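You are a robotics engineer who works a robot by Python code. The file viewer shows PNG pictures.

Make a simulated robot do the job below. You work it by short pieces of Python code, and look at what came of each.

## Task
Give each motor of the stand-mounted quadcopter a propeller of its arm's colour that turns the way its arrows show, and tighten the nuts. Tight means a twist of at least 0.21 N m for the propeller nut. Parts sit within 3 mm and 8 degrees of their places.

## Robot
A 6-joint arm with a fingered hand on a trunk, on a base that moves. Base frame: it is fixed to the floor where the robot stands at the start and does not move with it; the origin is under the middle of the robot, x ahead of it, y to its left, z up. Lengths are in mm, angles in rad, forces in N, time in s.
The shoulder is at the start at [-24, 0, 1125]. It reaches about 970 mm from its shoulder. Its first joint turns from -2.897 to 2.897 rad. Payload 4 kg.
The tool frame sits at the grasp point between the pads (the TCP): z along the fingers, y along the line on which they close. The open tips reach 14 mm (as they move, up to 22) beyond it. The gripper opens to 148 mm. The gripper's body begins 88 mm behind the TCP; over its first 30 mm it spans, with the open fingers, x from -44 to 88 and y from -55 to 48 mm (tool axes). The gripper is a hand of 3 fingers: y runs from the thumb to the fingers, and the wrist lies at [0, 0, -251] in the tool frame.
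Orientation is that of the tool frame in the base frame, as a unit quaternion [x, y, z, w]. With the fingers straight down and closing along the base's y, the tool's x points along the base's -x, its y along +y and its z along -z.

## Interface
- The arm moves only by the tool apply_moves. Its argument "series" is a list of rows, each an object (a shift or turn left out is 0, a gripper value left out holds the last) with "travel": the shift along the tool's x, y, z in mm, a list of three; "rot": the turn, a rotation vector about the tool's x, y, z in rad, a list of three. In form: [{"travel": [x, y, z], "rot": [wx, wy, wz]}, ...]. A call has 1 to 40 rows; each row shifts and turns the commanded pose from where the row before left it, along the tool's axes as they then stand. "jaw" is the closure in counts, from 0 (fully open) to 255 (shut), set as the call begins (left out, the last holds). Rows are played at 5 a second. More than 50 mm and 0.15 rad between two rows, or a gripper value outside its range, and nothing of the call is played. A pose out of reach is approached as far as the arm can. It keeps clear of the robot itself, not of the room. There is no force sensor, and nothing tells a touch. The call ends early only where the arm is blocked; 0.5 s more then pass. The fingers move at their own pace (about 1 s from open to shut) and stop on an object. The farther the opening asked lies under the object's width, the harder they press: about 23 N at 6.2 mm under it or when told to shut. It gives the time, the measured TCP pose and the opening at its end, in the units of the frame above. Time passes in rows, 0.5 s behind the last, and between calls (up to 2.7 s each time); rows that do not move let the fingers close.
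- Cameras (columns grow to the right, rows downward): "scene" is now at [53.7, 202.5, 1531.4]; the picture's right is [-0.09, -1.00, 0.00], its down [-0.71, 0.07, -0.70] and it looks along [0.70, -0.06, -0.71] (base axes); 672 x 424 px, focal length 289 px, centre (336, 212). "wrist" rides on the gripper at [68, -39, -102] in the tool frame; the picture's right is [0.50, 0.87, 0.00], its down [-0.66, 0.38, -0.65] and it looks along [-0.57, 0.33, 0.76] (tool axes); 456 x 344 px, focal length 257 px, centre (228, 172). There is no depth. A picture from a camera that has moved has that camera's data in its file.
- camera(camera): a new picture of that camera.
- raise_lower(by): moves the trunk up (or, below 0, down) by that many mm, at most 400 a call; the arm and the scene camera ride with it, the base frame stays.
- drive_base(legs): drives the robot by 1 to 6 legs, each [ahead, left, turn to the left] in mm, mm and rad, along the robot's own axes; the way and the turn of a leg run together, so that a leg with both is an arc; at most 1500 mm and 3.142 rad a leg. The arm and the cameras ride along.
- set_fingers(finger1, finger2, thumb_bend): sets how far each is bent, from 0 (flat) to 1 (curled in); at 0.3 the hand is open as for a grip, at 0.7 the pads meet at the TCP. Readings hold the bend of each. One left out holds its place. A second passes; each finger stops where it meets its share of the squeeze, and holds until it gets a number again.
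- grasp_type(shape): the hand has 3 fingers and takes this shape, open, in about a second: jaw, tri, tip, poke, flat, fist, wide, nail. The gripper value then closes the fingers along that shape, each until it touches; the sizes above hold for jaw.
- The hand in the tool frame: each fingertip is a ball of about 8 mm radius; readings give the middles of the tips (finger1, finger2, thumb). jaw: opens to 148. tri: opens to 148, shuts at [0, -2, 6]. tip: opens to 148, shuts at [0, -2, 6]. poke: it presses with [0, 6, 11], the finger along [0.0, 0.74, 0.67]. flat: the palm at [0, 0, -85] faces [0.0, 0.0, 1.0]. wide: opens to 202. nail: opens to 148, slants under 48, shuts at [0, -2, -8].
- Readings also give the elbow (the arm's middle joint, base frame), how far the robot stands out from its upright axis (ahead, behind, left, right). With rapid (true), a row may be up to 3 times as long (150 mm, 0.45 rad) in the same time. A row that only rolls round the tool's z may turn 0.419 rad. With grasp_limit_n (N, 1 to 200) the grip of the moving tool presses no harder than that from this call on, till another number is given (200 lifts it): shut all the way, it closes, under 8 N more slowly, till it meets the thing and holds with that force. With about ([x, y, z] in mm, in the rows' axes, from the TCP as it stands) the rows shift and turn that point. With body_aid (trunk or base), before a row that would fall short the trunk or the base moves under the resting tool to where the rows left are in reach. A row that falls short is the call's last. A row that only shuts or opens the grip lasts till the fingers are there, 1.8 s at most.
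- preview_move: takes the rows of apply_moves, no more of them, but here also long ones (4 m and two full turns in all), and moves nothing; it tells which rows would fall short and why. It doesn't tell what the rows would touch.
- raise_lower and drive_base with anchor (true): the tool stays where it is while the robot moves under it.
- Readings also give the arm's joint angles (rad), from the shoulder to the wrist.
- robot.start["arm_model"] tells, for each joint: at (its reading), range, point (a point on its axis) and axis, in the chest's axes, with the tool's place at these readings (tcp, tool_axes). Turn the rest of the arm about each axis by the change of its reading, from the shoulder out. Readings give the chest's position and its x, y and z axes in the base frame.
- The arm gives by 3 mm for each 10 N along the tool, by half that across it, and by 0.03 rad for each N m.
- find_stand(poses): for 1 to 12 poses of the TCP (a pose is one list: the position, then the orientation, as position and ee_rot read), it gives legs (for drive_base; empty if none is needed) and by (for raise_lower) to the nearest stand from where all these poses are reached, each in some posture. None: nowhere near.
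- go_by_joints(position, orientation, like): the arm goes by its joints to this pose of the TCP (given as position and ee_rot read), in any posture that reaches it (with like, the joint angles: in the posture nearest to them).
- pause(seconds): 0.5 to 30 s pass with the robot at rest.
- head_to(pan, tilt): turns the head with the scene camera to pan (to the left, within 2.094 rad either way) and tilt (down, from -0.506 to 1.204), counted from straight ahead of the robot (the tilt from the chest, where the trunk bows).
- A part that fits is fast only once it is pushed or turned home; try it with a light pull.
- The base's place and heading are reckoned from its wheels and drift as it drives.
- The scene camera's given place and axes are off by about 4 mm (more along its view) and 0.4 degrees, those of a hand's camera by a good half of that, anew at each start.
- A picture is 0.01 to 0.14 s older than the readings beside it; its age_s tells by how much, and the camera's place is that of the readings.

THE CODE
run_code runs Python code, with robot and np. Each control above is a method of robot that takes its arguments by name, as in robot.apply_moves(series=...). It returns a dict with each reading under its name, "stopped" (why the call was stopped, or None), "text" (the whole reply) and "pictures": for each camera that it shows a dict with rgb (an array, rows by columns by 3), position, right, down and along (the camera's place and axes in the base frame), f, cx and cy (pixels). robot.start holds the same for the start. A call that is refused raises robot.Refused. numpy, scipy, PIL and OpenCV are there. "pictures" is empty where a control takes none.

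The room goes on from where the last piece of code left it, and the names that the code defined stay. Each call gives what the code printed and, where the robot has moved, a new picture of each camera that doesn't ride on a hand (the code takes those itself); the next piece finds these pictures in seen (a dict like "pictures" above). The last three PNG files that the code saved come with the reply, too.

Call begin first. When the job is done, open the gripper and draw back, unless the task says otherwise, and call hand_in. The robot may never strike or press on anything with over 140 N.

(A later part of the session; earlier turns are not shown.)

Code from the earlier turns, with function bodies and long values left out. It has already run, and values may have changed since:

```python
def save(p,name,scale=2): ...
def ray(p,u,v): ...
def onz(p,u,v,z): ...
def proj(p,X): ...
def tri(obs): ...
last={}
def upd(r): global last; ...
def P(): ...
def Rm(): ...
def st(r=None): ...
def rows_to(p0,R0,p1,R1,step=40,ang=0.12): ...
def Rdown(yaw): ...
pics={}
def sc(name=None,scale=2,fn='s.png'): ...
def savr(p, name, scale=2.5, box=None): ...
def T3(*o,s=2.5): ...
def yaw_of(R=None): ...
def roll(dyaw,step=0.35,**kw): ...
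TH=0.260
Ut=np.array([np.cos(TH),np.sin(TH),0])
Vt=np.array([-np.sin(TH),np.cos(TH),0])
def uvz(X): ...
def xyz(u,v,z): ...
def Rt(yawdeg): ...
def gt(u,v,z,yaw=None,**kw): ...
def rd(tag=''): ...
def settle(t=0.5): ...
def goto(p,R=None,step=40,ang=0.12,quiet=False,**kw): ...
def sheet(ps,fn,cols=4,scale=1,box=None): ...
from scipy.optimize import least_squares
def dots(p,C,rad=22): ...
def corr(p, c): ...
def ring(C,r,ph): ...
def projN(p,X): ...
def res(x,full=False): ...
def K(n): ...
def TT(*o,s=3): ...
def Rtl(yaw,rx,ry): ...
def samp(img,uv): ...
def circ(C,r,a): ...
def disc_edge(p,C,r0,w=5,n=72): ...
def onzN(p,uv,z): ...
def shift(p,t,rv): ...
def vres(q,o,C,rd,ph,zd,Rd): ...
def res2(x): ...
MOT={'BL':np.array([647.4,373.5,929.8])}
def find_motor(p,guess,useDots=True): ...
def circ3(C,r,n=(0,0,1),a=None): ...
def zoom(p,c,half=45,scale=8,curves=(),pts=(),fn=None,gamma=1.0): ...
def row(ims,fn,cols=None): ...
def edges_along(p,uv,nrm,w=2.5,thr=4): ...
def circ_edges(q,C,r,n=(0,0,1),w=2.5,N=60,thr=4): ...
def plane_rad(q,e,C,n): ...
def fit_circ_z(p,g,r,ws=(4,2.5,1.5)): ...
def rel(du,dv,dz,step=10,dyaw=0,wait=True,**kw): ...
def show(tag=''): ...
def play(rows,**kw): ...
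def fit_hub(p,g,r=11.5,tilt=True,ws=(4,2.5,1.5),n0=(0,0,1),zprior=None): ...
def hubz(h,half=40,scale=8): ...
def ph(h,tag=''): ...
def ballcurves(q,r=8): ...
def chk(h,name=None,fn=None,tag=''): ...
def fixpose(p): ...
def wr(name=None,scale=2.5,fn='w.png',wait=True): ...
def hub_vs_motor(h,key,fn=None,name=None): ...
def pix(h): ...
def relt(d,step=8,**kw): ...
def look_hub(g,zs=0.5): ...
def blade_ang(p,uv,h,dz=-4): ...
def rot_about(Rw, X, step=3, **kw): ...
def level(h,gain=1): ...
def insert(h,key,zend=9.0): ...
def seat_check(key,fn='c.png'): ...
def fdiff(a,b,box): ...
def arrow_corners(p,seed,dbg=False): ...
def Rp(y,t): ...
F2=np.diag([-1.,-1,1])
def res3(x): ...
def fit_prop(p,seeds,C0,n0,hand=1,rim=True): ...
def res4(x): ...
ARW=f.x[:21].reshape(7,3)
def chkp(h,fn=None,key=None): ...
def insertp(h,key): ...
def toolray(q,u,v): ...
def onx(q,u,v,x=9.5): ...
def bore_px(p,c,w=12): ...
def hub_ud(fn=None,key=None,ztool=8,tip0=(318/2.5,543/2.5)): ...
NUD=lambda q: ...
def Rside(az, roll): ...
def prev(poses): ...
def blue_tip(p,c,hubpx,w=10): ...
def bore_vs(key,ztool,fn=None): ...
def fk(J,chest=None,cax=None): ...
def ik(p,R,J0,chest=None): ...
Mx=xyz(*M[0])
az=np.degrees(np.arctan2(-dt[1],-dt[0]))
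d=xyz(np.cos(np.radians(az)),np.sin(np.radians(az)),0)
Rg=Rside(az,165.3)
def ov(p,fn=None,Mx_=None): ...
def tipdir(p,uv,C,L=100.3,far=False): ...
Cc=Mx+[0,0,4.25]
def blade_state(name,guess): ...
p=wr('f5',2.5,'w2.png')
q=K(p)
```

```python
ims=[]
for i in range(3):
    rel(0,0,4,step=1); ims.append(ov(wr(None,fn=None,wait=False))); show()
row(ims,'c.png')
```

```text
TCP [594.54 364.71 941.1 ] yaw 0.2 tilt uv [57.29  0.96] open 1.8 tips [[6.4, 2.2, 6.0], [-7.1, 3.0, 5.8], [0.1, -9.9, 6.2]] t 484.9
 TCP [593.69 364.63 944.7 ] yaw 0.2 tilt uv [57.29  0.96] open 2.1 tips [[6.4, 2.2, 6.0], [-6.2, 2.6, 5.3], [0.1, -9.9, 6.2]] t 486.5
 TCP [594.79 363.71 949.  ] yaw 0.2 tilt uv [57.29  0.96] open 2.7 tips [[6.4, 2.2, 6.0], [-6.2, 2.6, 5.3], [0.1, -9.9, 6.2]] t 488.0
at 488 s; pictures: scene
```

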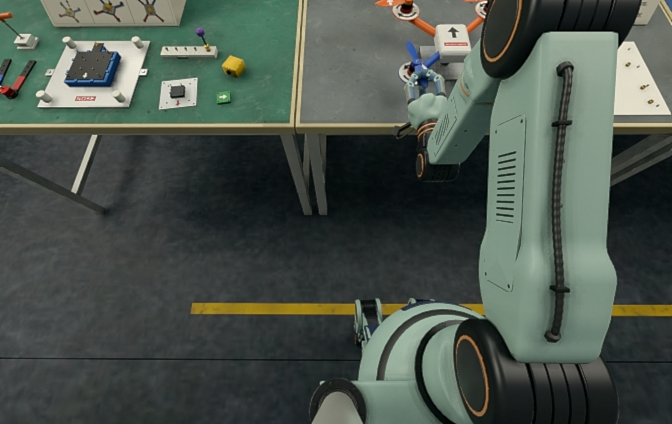

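View /workdir/runs/start0/c.png

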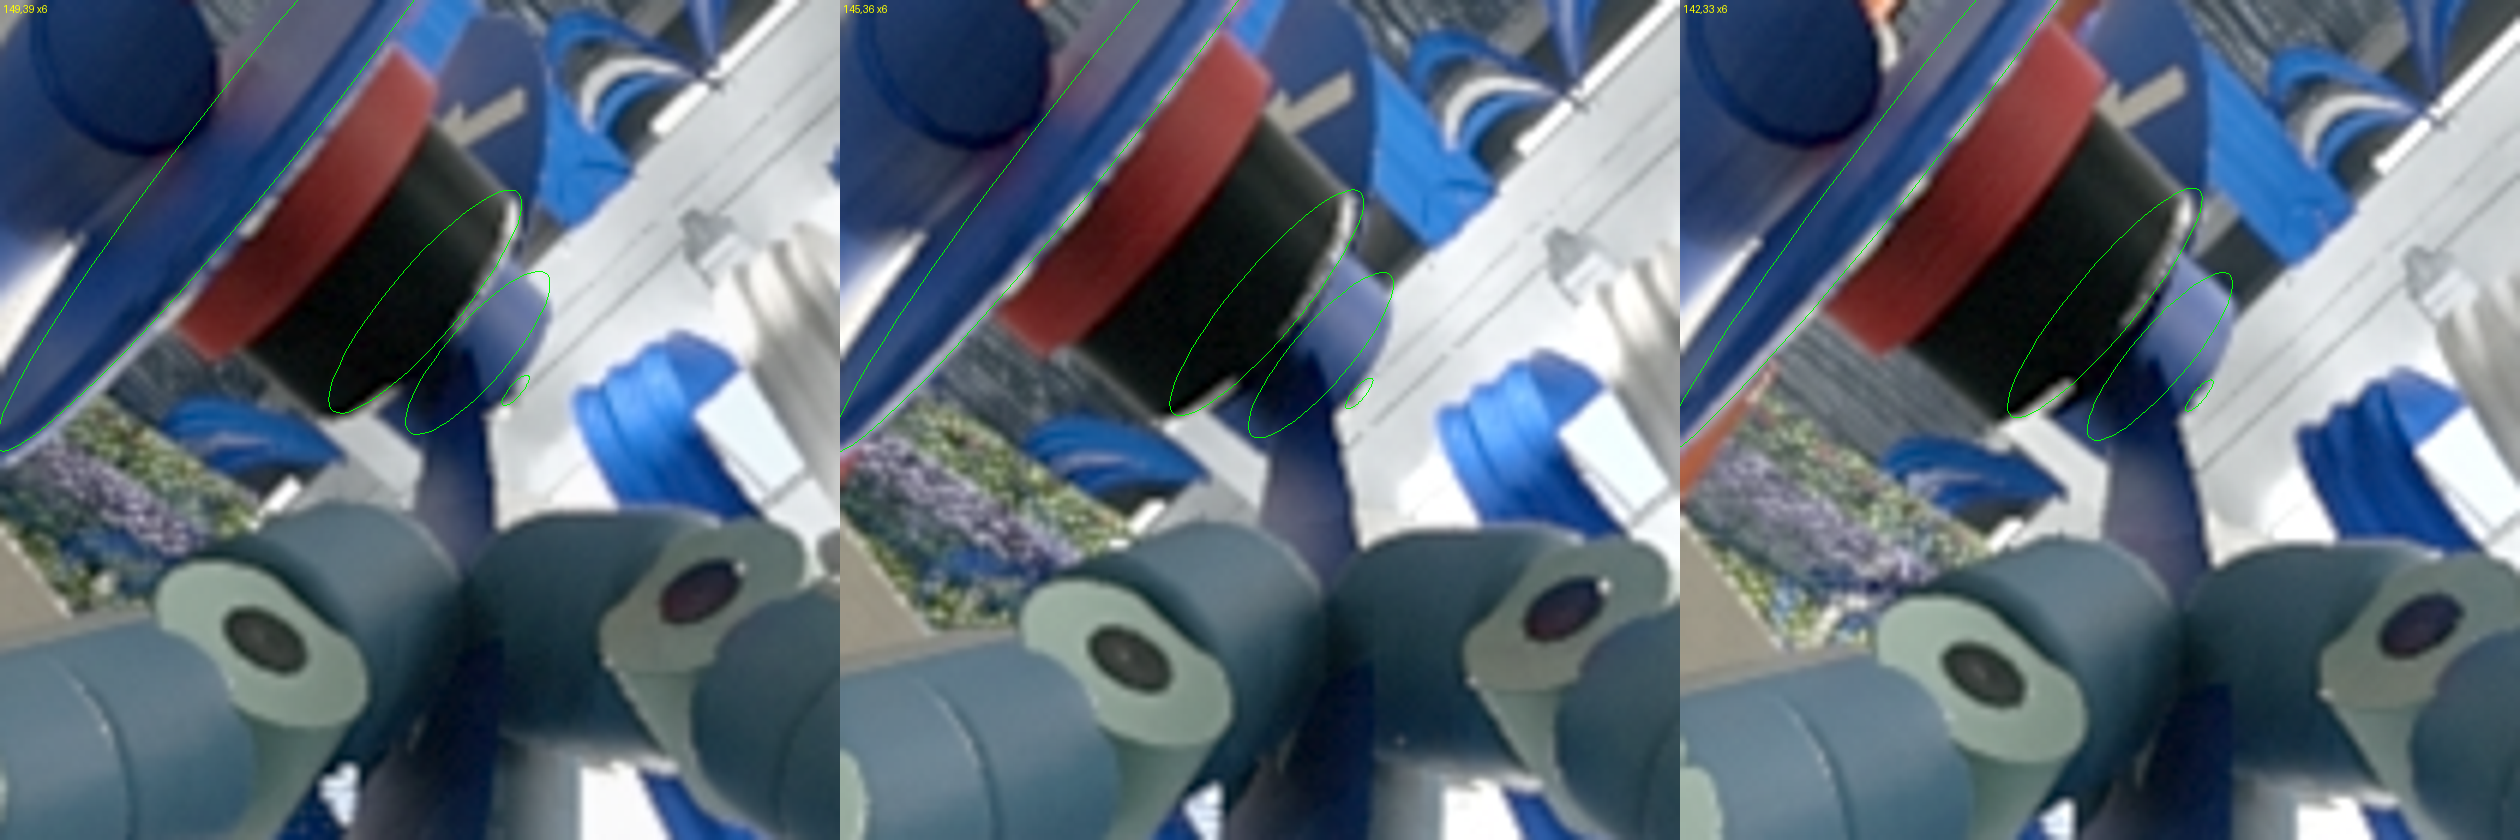

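```python
def ov(p,fn=None,Mx_=None,half=60,scale=5):
    q=K(p); X=Mx if Mx_ is None else Mx_
    return zoom(q,projN(q,X)+[0,15],half,scale,curves=[projN(q,circ3(X+[0,0,8.5],11.6)),projN(q,circ3(X,15.5)),projN(q,circ3(X+[0,0,15],2.2))],gamma=0.7,fn=fn)
rel(0,0,-13,step=1.5); ims=[ov(wr(None,fn=None,wait=False))]; show()
play([{}]*4,jaw=218); rel(14,-0.5,0,step=3); show(); ims.append(ov(wr('f6',fn='w1.png',wait=False)))
row(ims,'c.png')
```

```text
TCP [594.02 363.92 936.8 ] yaw 0.4 tilt uv [57.29  0.9 ] open 1.3 tips [[6.4, 2.2, 6.0], [-7.1, 3.7, 5.9], [0.1, -9.9, 6.2]] t 490.7
 TCP [608.5 363.9 936.4] yaw 0.2 tilt uv [57.29  0.96] open 23.6 tips [[16.9, 9.4, 6.1], [-18.5, 9.9, 6.0], [-0.1, -19.0, 5.3]] t 494.1
at 494 s; pictures: scene, w1.png, c.png
```

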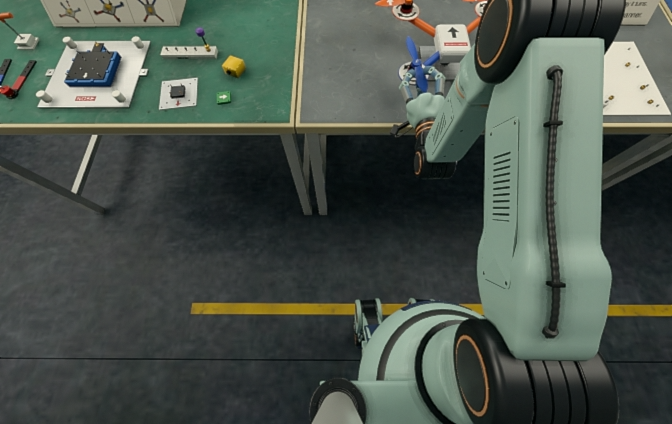

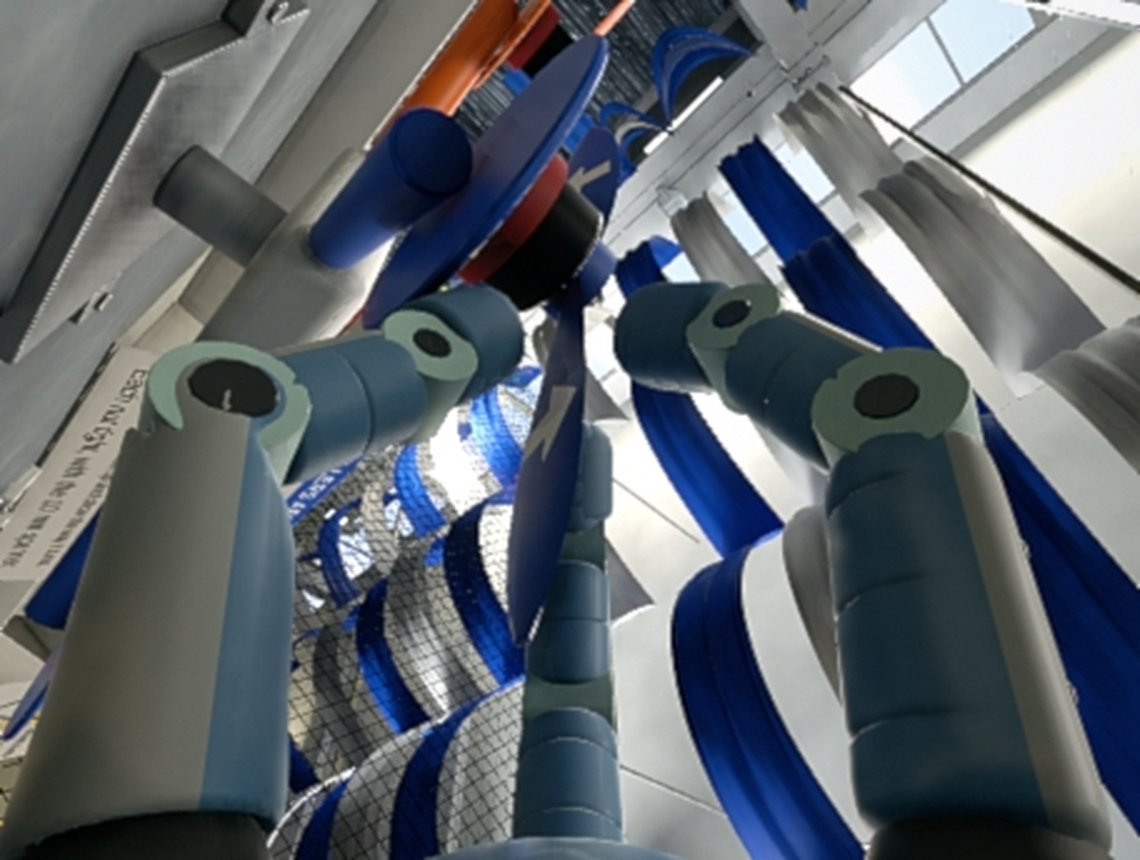

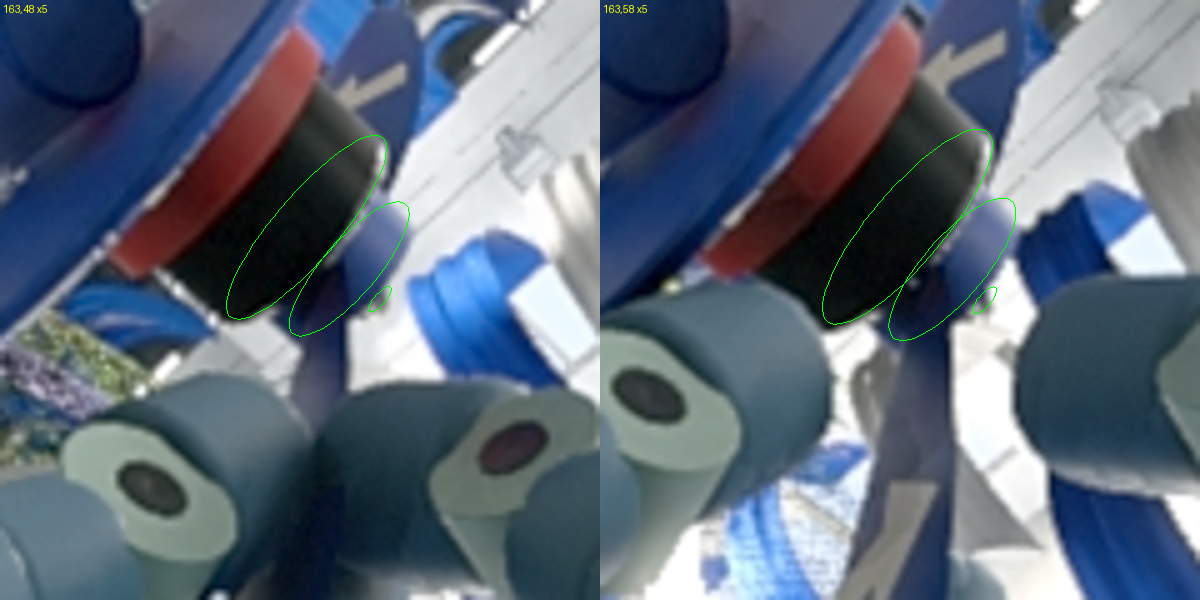

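```python
def bladepos(n,uv,r=44):
    q=K(n)
    f=least_squares(lambda x:projN(q,Cc+100.3*xyz(-np.cos(x[0])*np.cos(x[1]),-np.sin(x[0])*np.cos(x[1]),np.sin(x[1])))-uv,[0,0])
    X=Cc+r*xyz(-np.cos(f.x[0]),-np.sin(f.x[0]),np.sin(f.x[1])); t=q['R'].T@(X-q['tcp'])
    print(n,np.degrees(f.x),'blade centre at pinch, tool',t); return t
t=bladepos('f6',(520/2.5,642/2.5))
relt([t[0]-1.5,t[1]+4,0],step=2)
play([{}]*6,jaw=255,grasp_limit_n=22); settle(1); show(); p=wr('f7',2.5,'w1.png'); q=K(p); print('motor in tool',q['R'].T@(Mx-q['tcp']))
ims=[ov(p)]
for i in range(2):
    rel(0,0,4,step=1); ims.append(ov(wr(None,fn=None,wait=False))); show()
row(ims,'c.png')
```

```text
f6 [9.21 1.82] blade centre at pinch, tool [-3.56 -2.69  8.01]
 TCP [609.68 360.17 939.6 ] yaw 0.2 tilt uv [57.29  0.96] open 3.2 tips [[4.7, 3.3, 4.3], [-5.1, 3.1, 4.3], [0.4, -9.5, 5.0]] t 498.9
motor in tool [ 8.47 -7.47 49.85]
 TCP [609.89 359.39 944.3 ] yaw 0.2 tilt uv [57.29  0.96] open 3.2 tips [[4.7, 3.3, 4.3], [-5.1, 3.1, 4.3], [-0.8, -8.8, 5.4]] t 501.1
 TCP [608.57 360.26 946.6 ] yaw -1.1 tilt uv [57.29  0.63] open 3.2 tips [[4.7, 3.3, 4.3], [-5.1, 3.1, 4.3], [0.5, -8.6, 4.2]] t 502.7
at 503 s; pictures: scene, w1.png, c.png
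```

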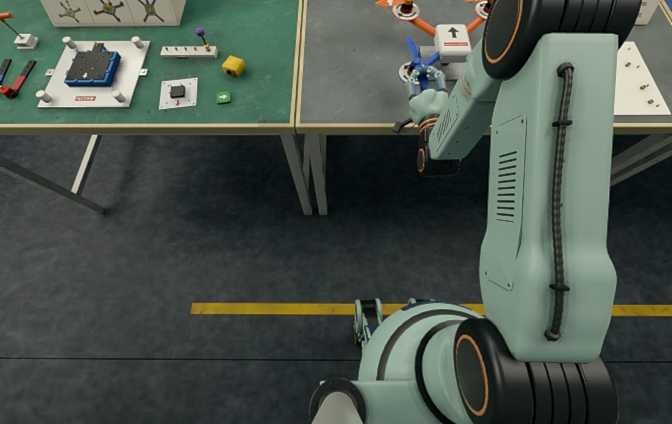

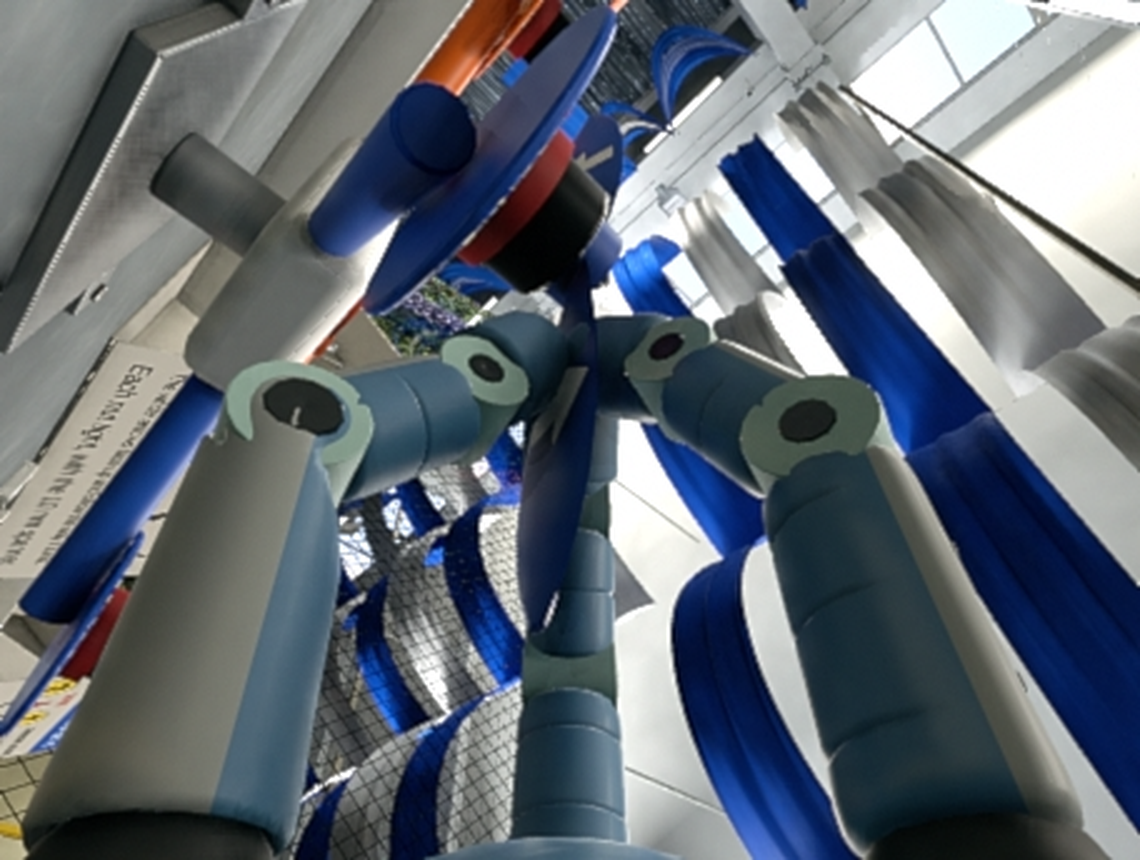

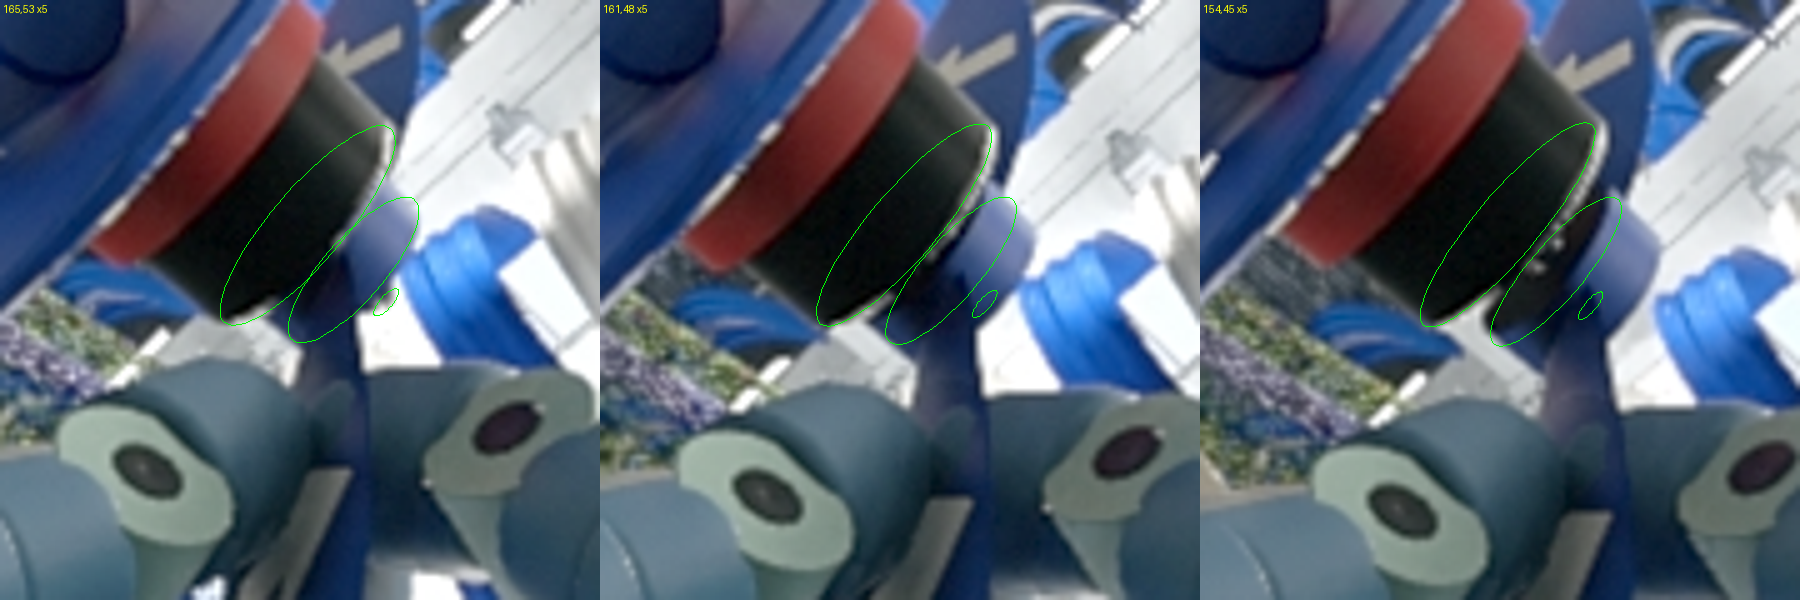

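```python
ims=[]
for dz in (4,6,20):
    rel(0,0,dz,step=1.5); p=wr(None,fn='w.png',wait=False); ims.append(zoom(p,(228,110),60,5,gamma=0.7)); show()
row(ims,'c.png'); pics['f8']=p
```

```text
TCP [608.89 359.14 952.5 ] yaw 0.4 tilt uv [57.29  0.79] open 3.2 tips [[4.7, 3.3, 4.3], [-5.1, 3.1, 4.3], [-0.1, -7.9, 5.3]] t 504.3
 TCP [608.63 359.31 956.8 ] yaw 0.4 tilt uv [57.29  0.79] open 3.2 tips [[5.3, 4.1, 5.1], [-5.1, 3.1, 4.3], [-0.1, -7.9, 5.3]] t 505.9
 TCP [608.1  358.11 977.6 ] yaw 0.4 tilt uv [57.29  0.79] open 3.2 tips [[5.3, 4.1, 5.1], [-5.1, 3.1, 4.3], [-0.1, -7.9, 5.3]] t 509.5
at 510 s; pictures: scene, w.png, c.png
```

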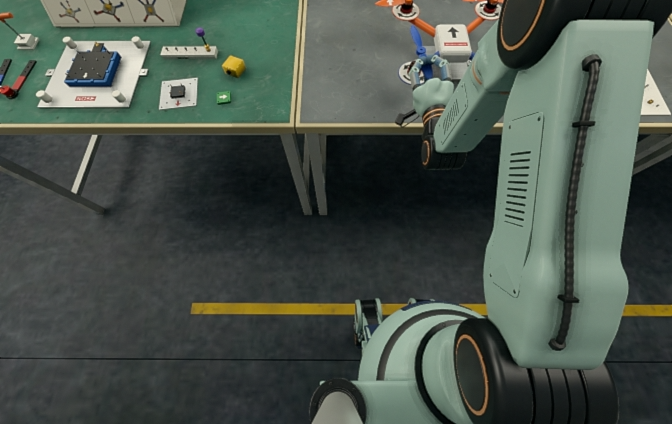

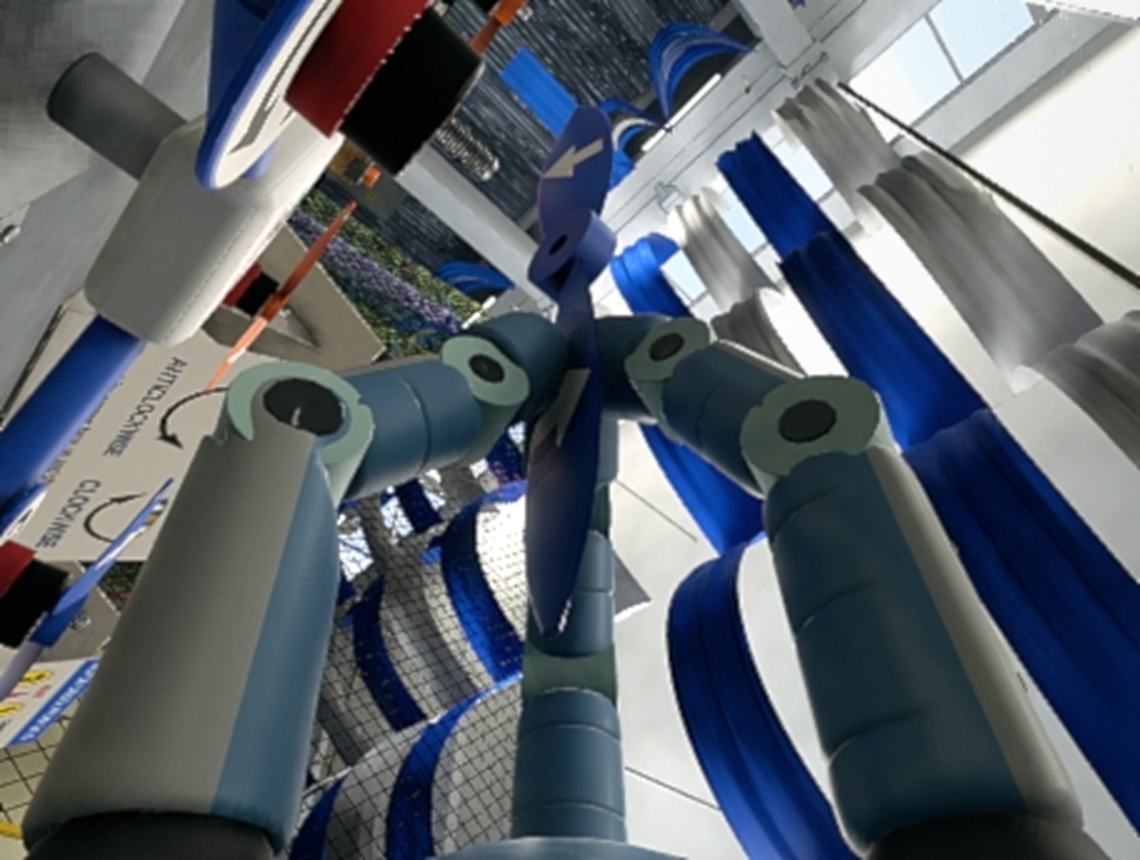

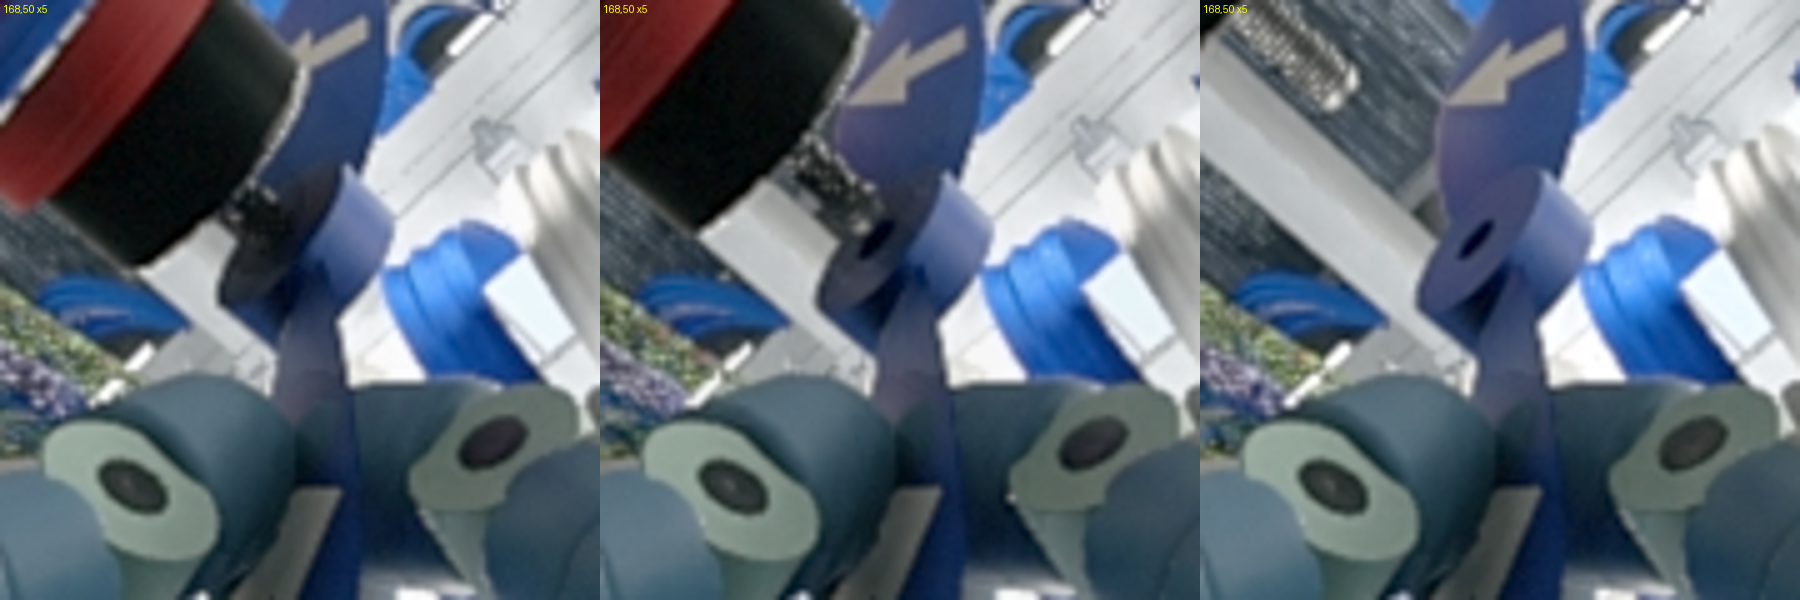

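```python
rel(0,0,15,step=5)
play([{'rot':[0,0,np.pi/30]}]*30); settle(); show(); print(last['joint angles']); p=wr('f9',3,'w.png',wait=False)
print(find_motor(p,MOT['BL']))
```

```text
TCP [608.45 359.05 992.7 ] yaw -179.3 tilt uv [57.29  0.46] open 3.2 tips [[5.3, 4.1, 5.1], [-5.1, 3.1, 4.3], [-0.1, -7.9, 5.3]] t 517.9
[0.03, 0.754, 0.0, 2.145, -0.042, -1.464, 2.897]
(array([656.12, 365.85, 930.24]), 33, 2, np.float64(0.4308253550845128))
at 518 s; pictures: scene, w.png
```

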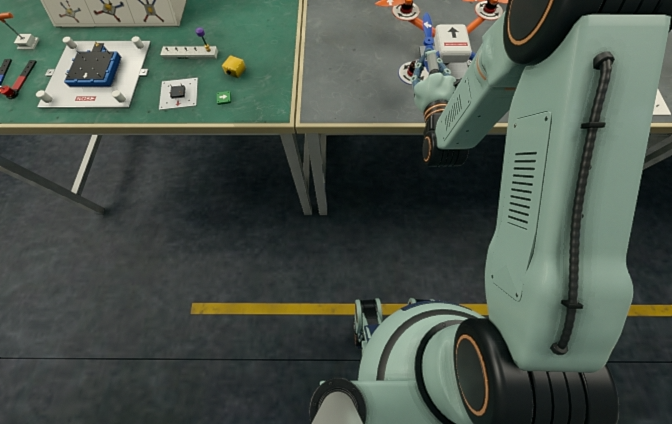

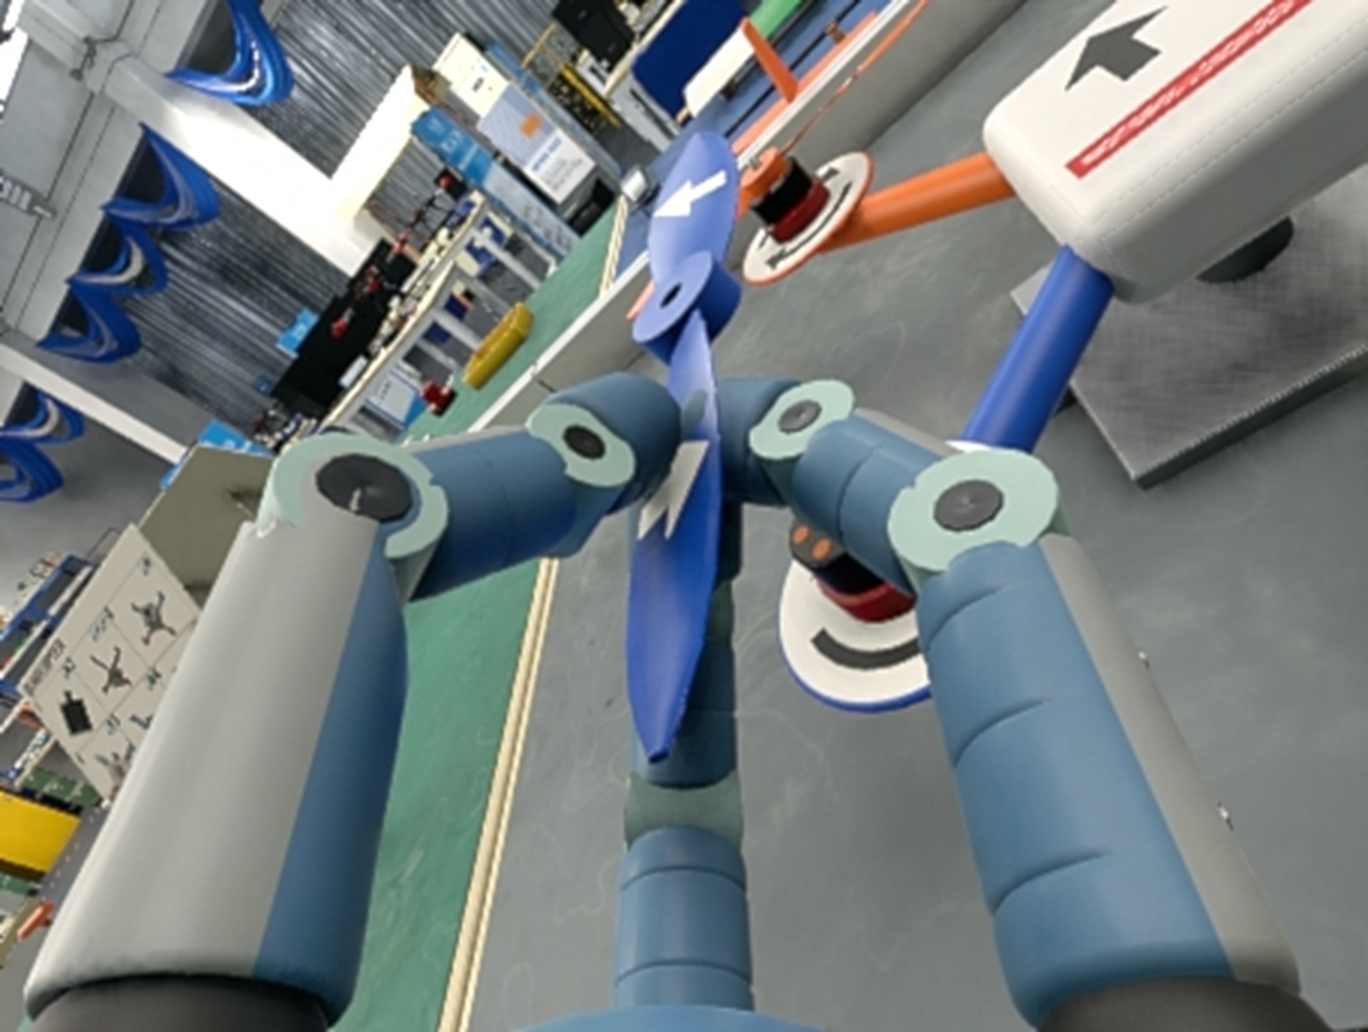

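```python
ACCW=(ARW*[1,-1,1])[[0,6,5,4,3,2,1]]
def fit_side(p,x0=None,zt=49.9,tip0=(657/3,762/3),seed=(685/3,200/3)):
    q=K(p); b=bore_px(p,(223.5,98),8); o,dd=toolray(q,*b); Xt=o+dd*(zt-o[2])/dd[2]; C=q['tcp']+q['R']@Xt
    ac=arrow_corners(q,seed); tp=blue_tip(p,tip0,b,7)
    x=np.r_[C,TH,0,0] if x0 is None else np.r_[C,x0[3:]]; e=np.zeros((0,2))
    def rs(x):
        R=Rp(x[3],x[4:]); out=[(projN(q,x[:3])-b)/0.3,(projN(q,x[:3]+R@[-100.3,0,-4.25])-tp)/2,[((q['R'].T@(x[:3]-q['tcp']))[2]-zt)/0.5],x[4:]/0.3]
        if ac is not None: out.append((projN(q,x[:3]+ACCW@R.T)-ac).ravel()/0.5)
        if len(e): out.append(e_res(q,e,x[:3],R[:,2]))
        return np.concatenate(out)
    def e_res(q,e,C,n):
        cv=projN(q,circ3(C,11.6,n,np.linspace(0,2*np.pi,721))); dd=np.linalg.norm(e[:,None]-cv[None],axis=-1); i=np.clip(dd.argmin(1),1,719)
        t=cv[i+1]-cv[i-1]; t/=np.linalg.norm(t,axis=1)[:,None]; w=e-cv[i]; return (w[:,0]*t[:,1]-w[:,1]*t[:,0])/0.4
    x=least_squares(rs,x,x_scale='jac').x
    for w in (2,1.3):
        e=circ_edges(q,x[:3],11.6,Rp(x[3],x[4:])[:,2],w=w); x=least_squares(rs,x,loss='cauchy',x_scale='jac').x
    R=Rp(x[3],x[4:]); n=R[:,2]; C=x[:3]
    h=dict(C=C,n=n,R=R,x=x,uvz=uvz(C),tool=q['R'].T@(C-q['tcp']),tilt=np.degrees([n@Ut,n@Vt]),e=np.r_[e,[b,tp]],q=q,med=np.median(np.abs(rs(x))),ac=ac,b=b)
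    return h
def sidez(h,fn=None,M=None):
    q=h['q']; cv=[projN(q,circ3(h['C'],11.6,h['n'])),projN(q,circ3(h['C']-8.5*h['n'],11.6,h['n'])),projN(q,h['C']+ACCW@h['R'].T),projN(q,h['C']+ACCW@F2@h['R'].T)]
    if M is not None: X=xyz(*M); cv+=[projN(q,circ3(X+[0,0,15],2.2)),projN(q,circ3(X,15.5))]
    return zoom(q,(235,115),70,7,curves=cv,pts=h['e'],gamma=0.8,fn=fn)
h=fit_side(pics['f9']); ph(h); print(h['ac'] is not None,np.degrees(h['x'][3]-TH)); sidez(h,'c.png')
```

```text
hub [ 656.02  352.97 1001.07] tool [ 7.66 -8.43 49.1 ] tilt [-2.47 -1.43] med 0.407 61
True -4.887507962072681
at 518 s; pictures: c.png
```

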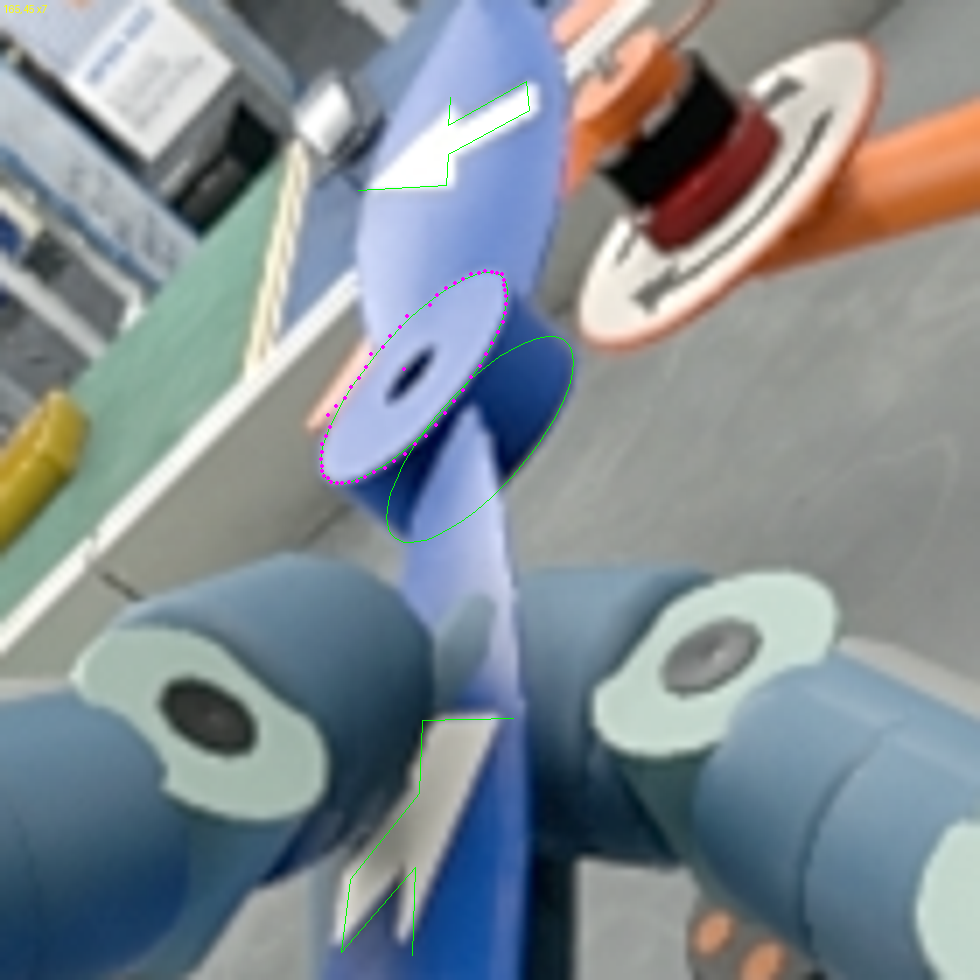

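```python
def side_vs(h,fn='c.png'):
    p=wr('t',fn=None,wait=False); h=fit_side(p,h['x']); M,ne,nd,m=find_motor(p,MOT['BL']); h['M']=M
    print('hub-motor',h['uvz']-M,'tool',h['tool'],'tilt',h['tilt'],'b',h['b'],'| motor',M,ne,nd,'%.2f'%m); sidez(h,fn,M); return h
level(h); h=side_vs(h); print(last['joint angles'])
dd=h['uvz']-MOT['BL']; rel(-dd[0],-dd[1],36-dd[2],step=6); h=side_vs(h); save(pics['t'],'w.png',2.5)
```

```text
hub-motor [ -0.41 -12.85  66.1 ] tool [ 6.23 -4.09 50.1 ] tilt [-4.11 -2.79] b [229.59 104.23] | motor [656.26 365.12 929.67] 34 2 0.39
[0.03, 0.719, 0.0, 2.161, -0.042, -1.4, 2.871]
hub-motor [ 0.55  1.18 35.91] tool [ 6.34 -4.07 50.12] tilt [-3.91 -3.18] b [229.5 104.5] | motor [657.22 365.13 929.05] 47 1 0.43
at 521 s; pictures: scene, c.png, w.png
```

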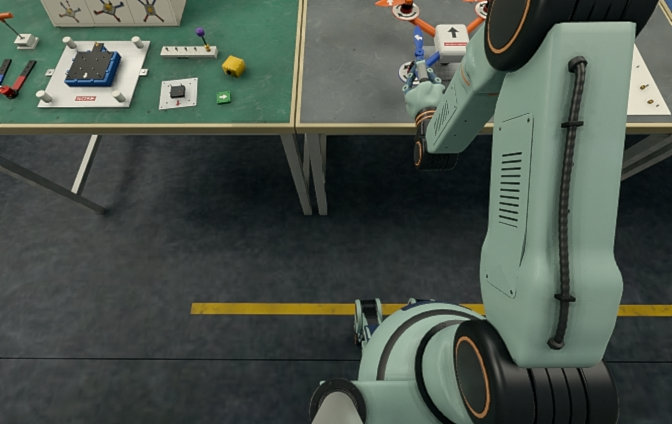

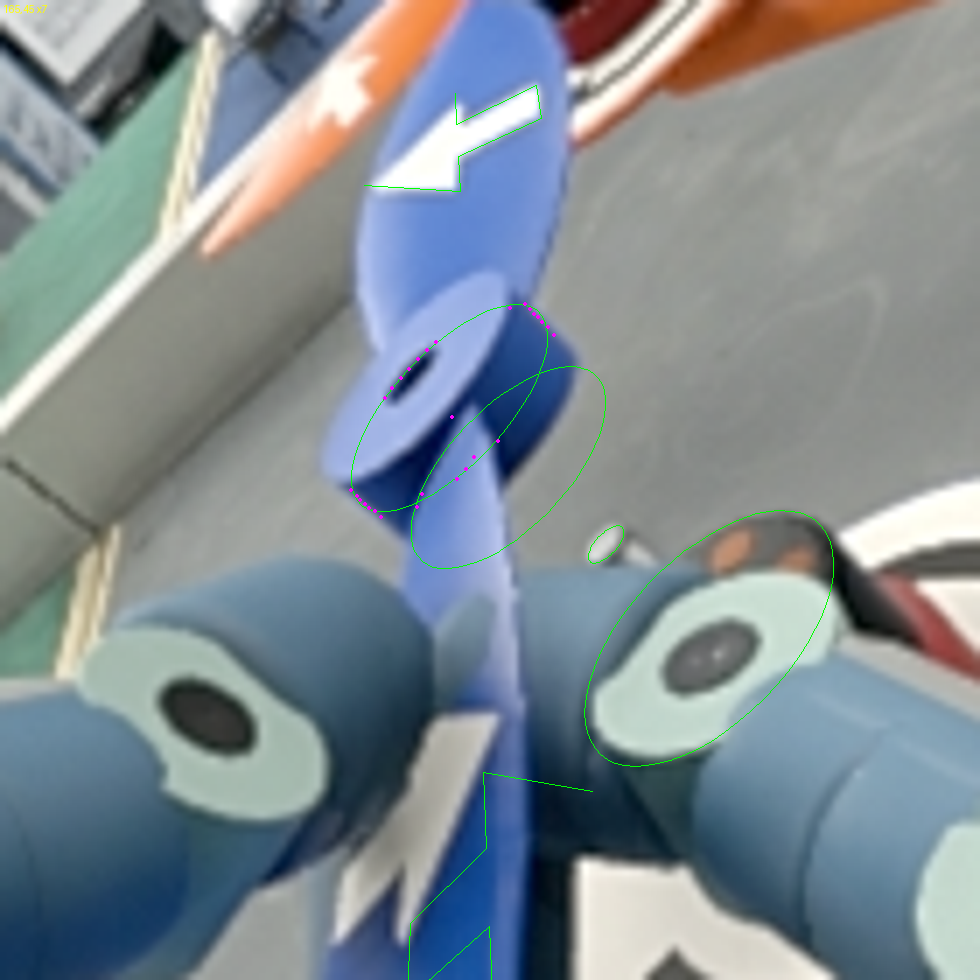

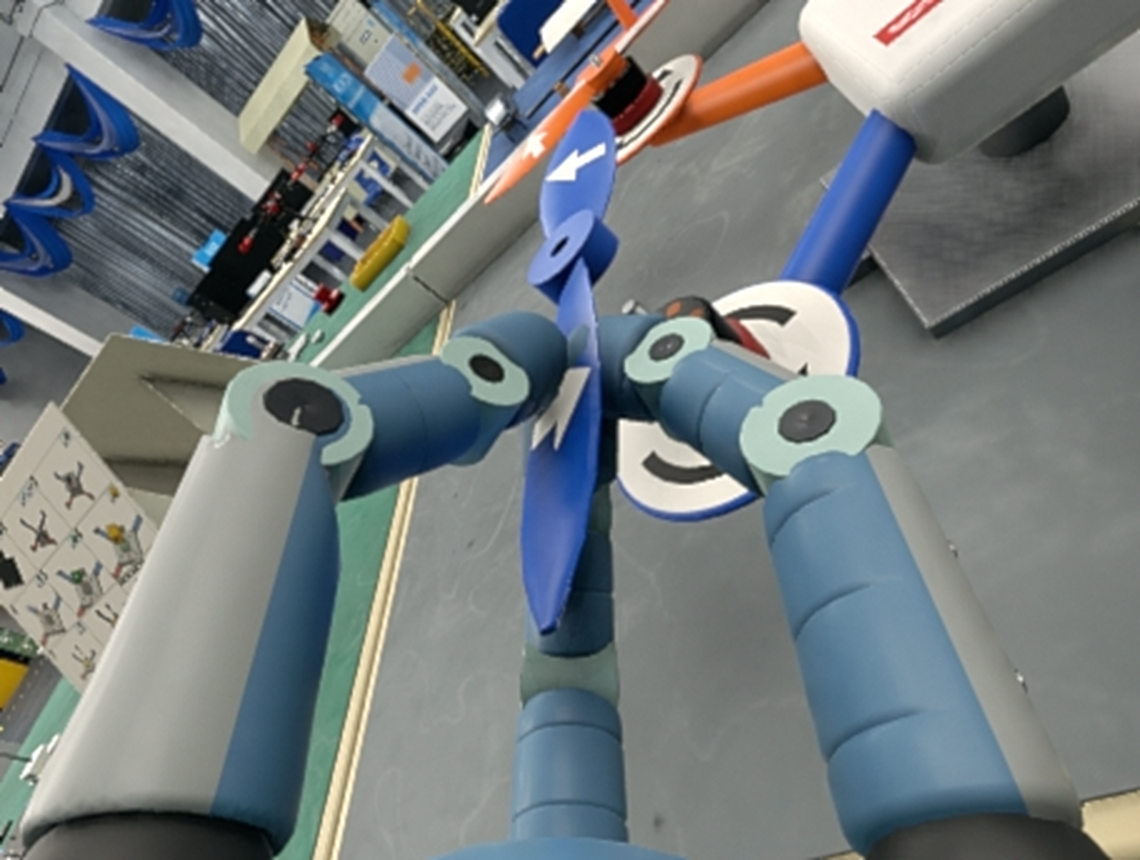

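```python
_bp=bore_px
def bore_px(p,c,w=12):
    return _bp(p,(224,98.5),4) if w==8 else _bp(p,c,w)
h=fit_side(pics['f9']); print(h['b'],h['tool']); h=side_vs(h)
dd=h['uvz']-h['M']; rel(-dd[0],-dd[1],28-dd[2],step=4); h=side_vs(h)
```

```text
[223.83  98.23] [ 7.51 -8.34 49.49]
hub-motor [ 0.38  1.18 40.16] tool [ 7.51 -8.14 49.79] tilt [0.33 0.14] b [223.88  98.81] | motor [657.23 365.13 929.04] 47 1 0.45
hub-motor [ 0.39  0.07 27.54] tool [ 7.39 -8.06 49.89] tilt [ 0.39 -0.24] b [224.    98.88] | motor [655.94 366.21 928.98] 37 1 0.23
at 523 s; pictures: scene, c.png
```

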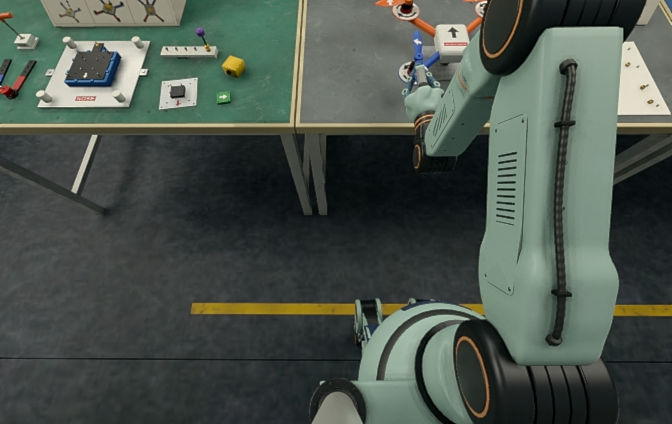

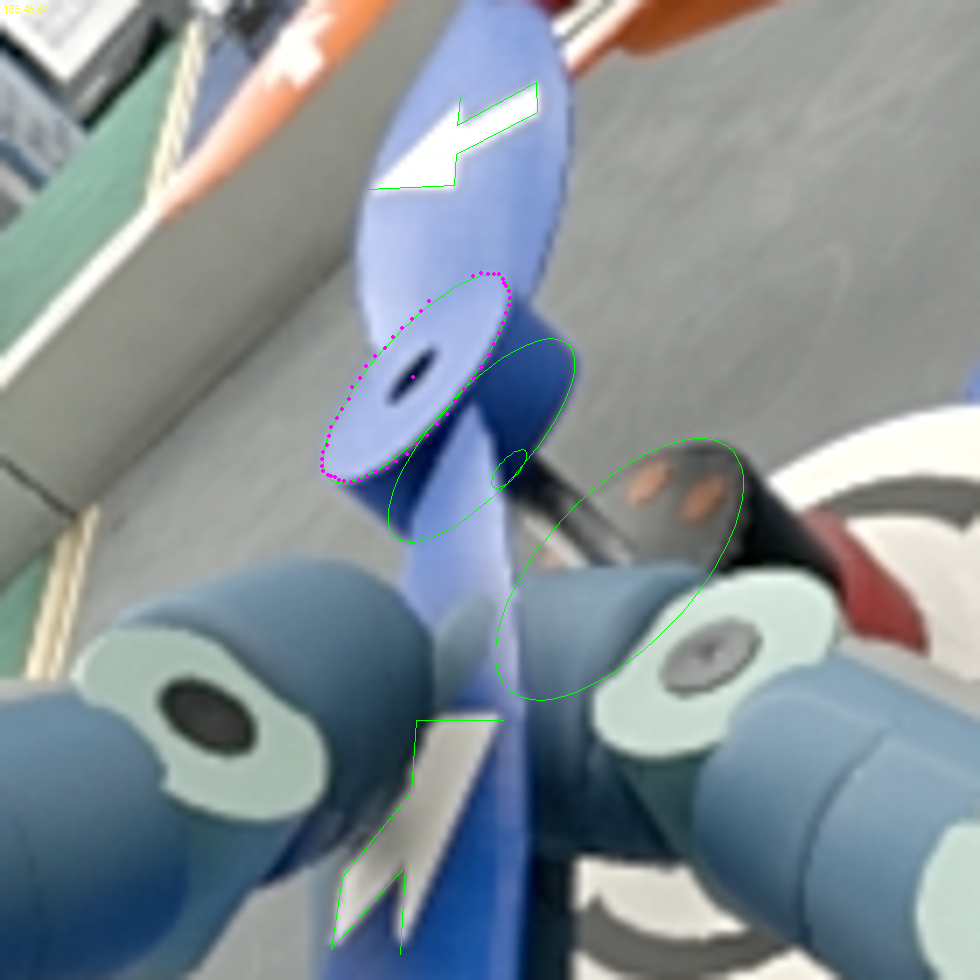

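```python
t0=h['tool'].copy()
for dz in (-3,-2,-2,-2,-2.5):
    rel(-0.1 if dz==-3 else 0,0,dz,step=1); h=side_vs(h)
    if abs(h['tool'][1]-t0[1])>1.3: print('blocked?'); break
```

```text
hub-motor [-0.42  0.05 24.88] tool [ 7.52 -8.11 49.75] tilt [ 0.45 -0.05] b [224.    98.88] | motor [655.91 365.53 929.51] 34 0 0.25
hub-motor [-0.66 -0.19 23.46] tool [ 7.8  -8.61 49.64] tilt [-0.23  0.17] b [224.25  97.96] | motor [656.55 366.42 930.28] 33 0 0.22
hub-motor [-0.63  0.35 21.04] tool [ 7.59 -8.18 50.05] tilt [-1.47 10.87] b [224.5   98.38] | motor [656.15 365.32 930.22] 34 0 0.30
hub-motor [-0.5   0.51 17.91] tool [ 7.11 -6.87 50.19] tilt [-3.53 -1.8 ] b [226.59 100.23] | motor [656.48 365.72 929.54] 33 0 0.18
hub-motor [ 0.13  0.32 15.3 ] tool [ 7.11 -7.13 50.1 ] tilt [-4.04 -5.  ] b [225.17  98.36] | motor [657.33 366.25 929.09] 34 0 0.28
at 529 s; pictures: scene, c.png
```

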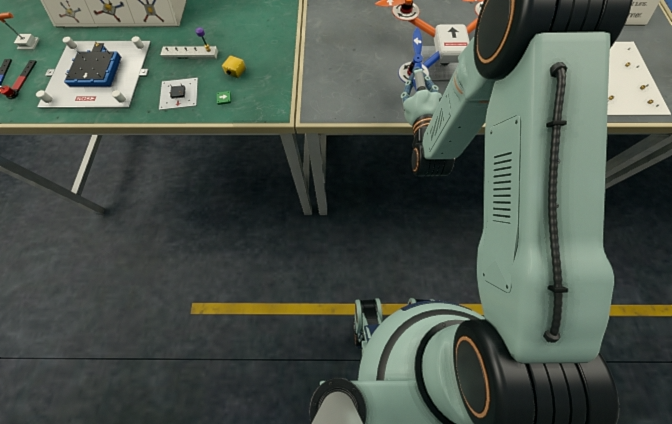

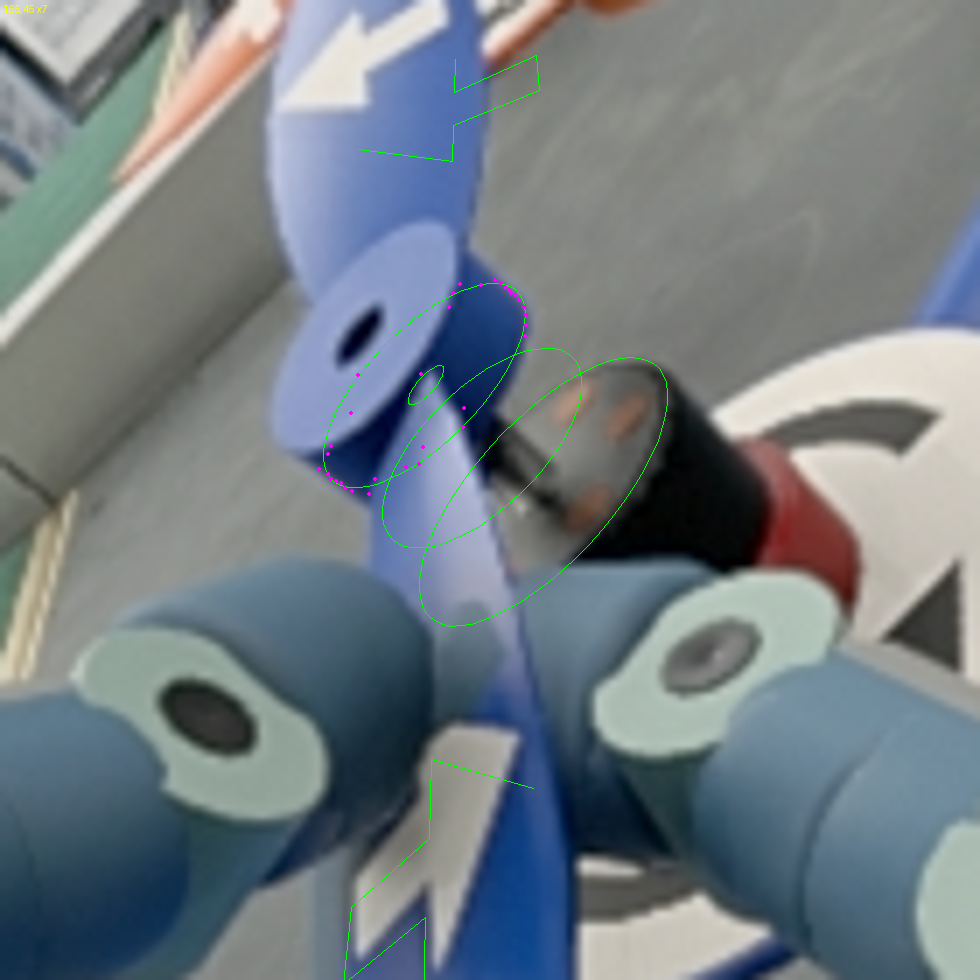

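```python
pics['blocked']=pics['t']
rel(0,0,13,step=2); p=wr('t',2.5,'w.png',wait=False); zoom(p,(235,115),70,7,gamma=0.8,fn='c.png')
```

```text
at 531 s; pictures: scene, w.png, c.png
```

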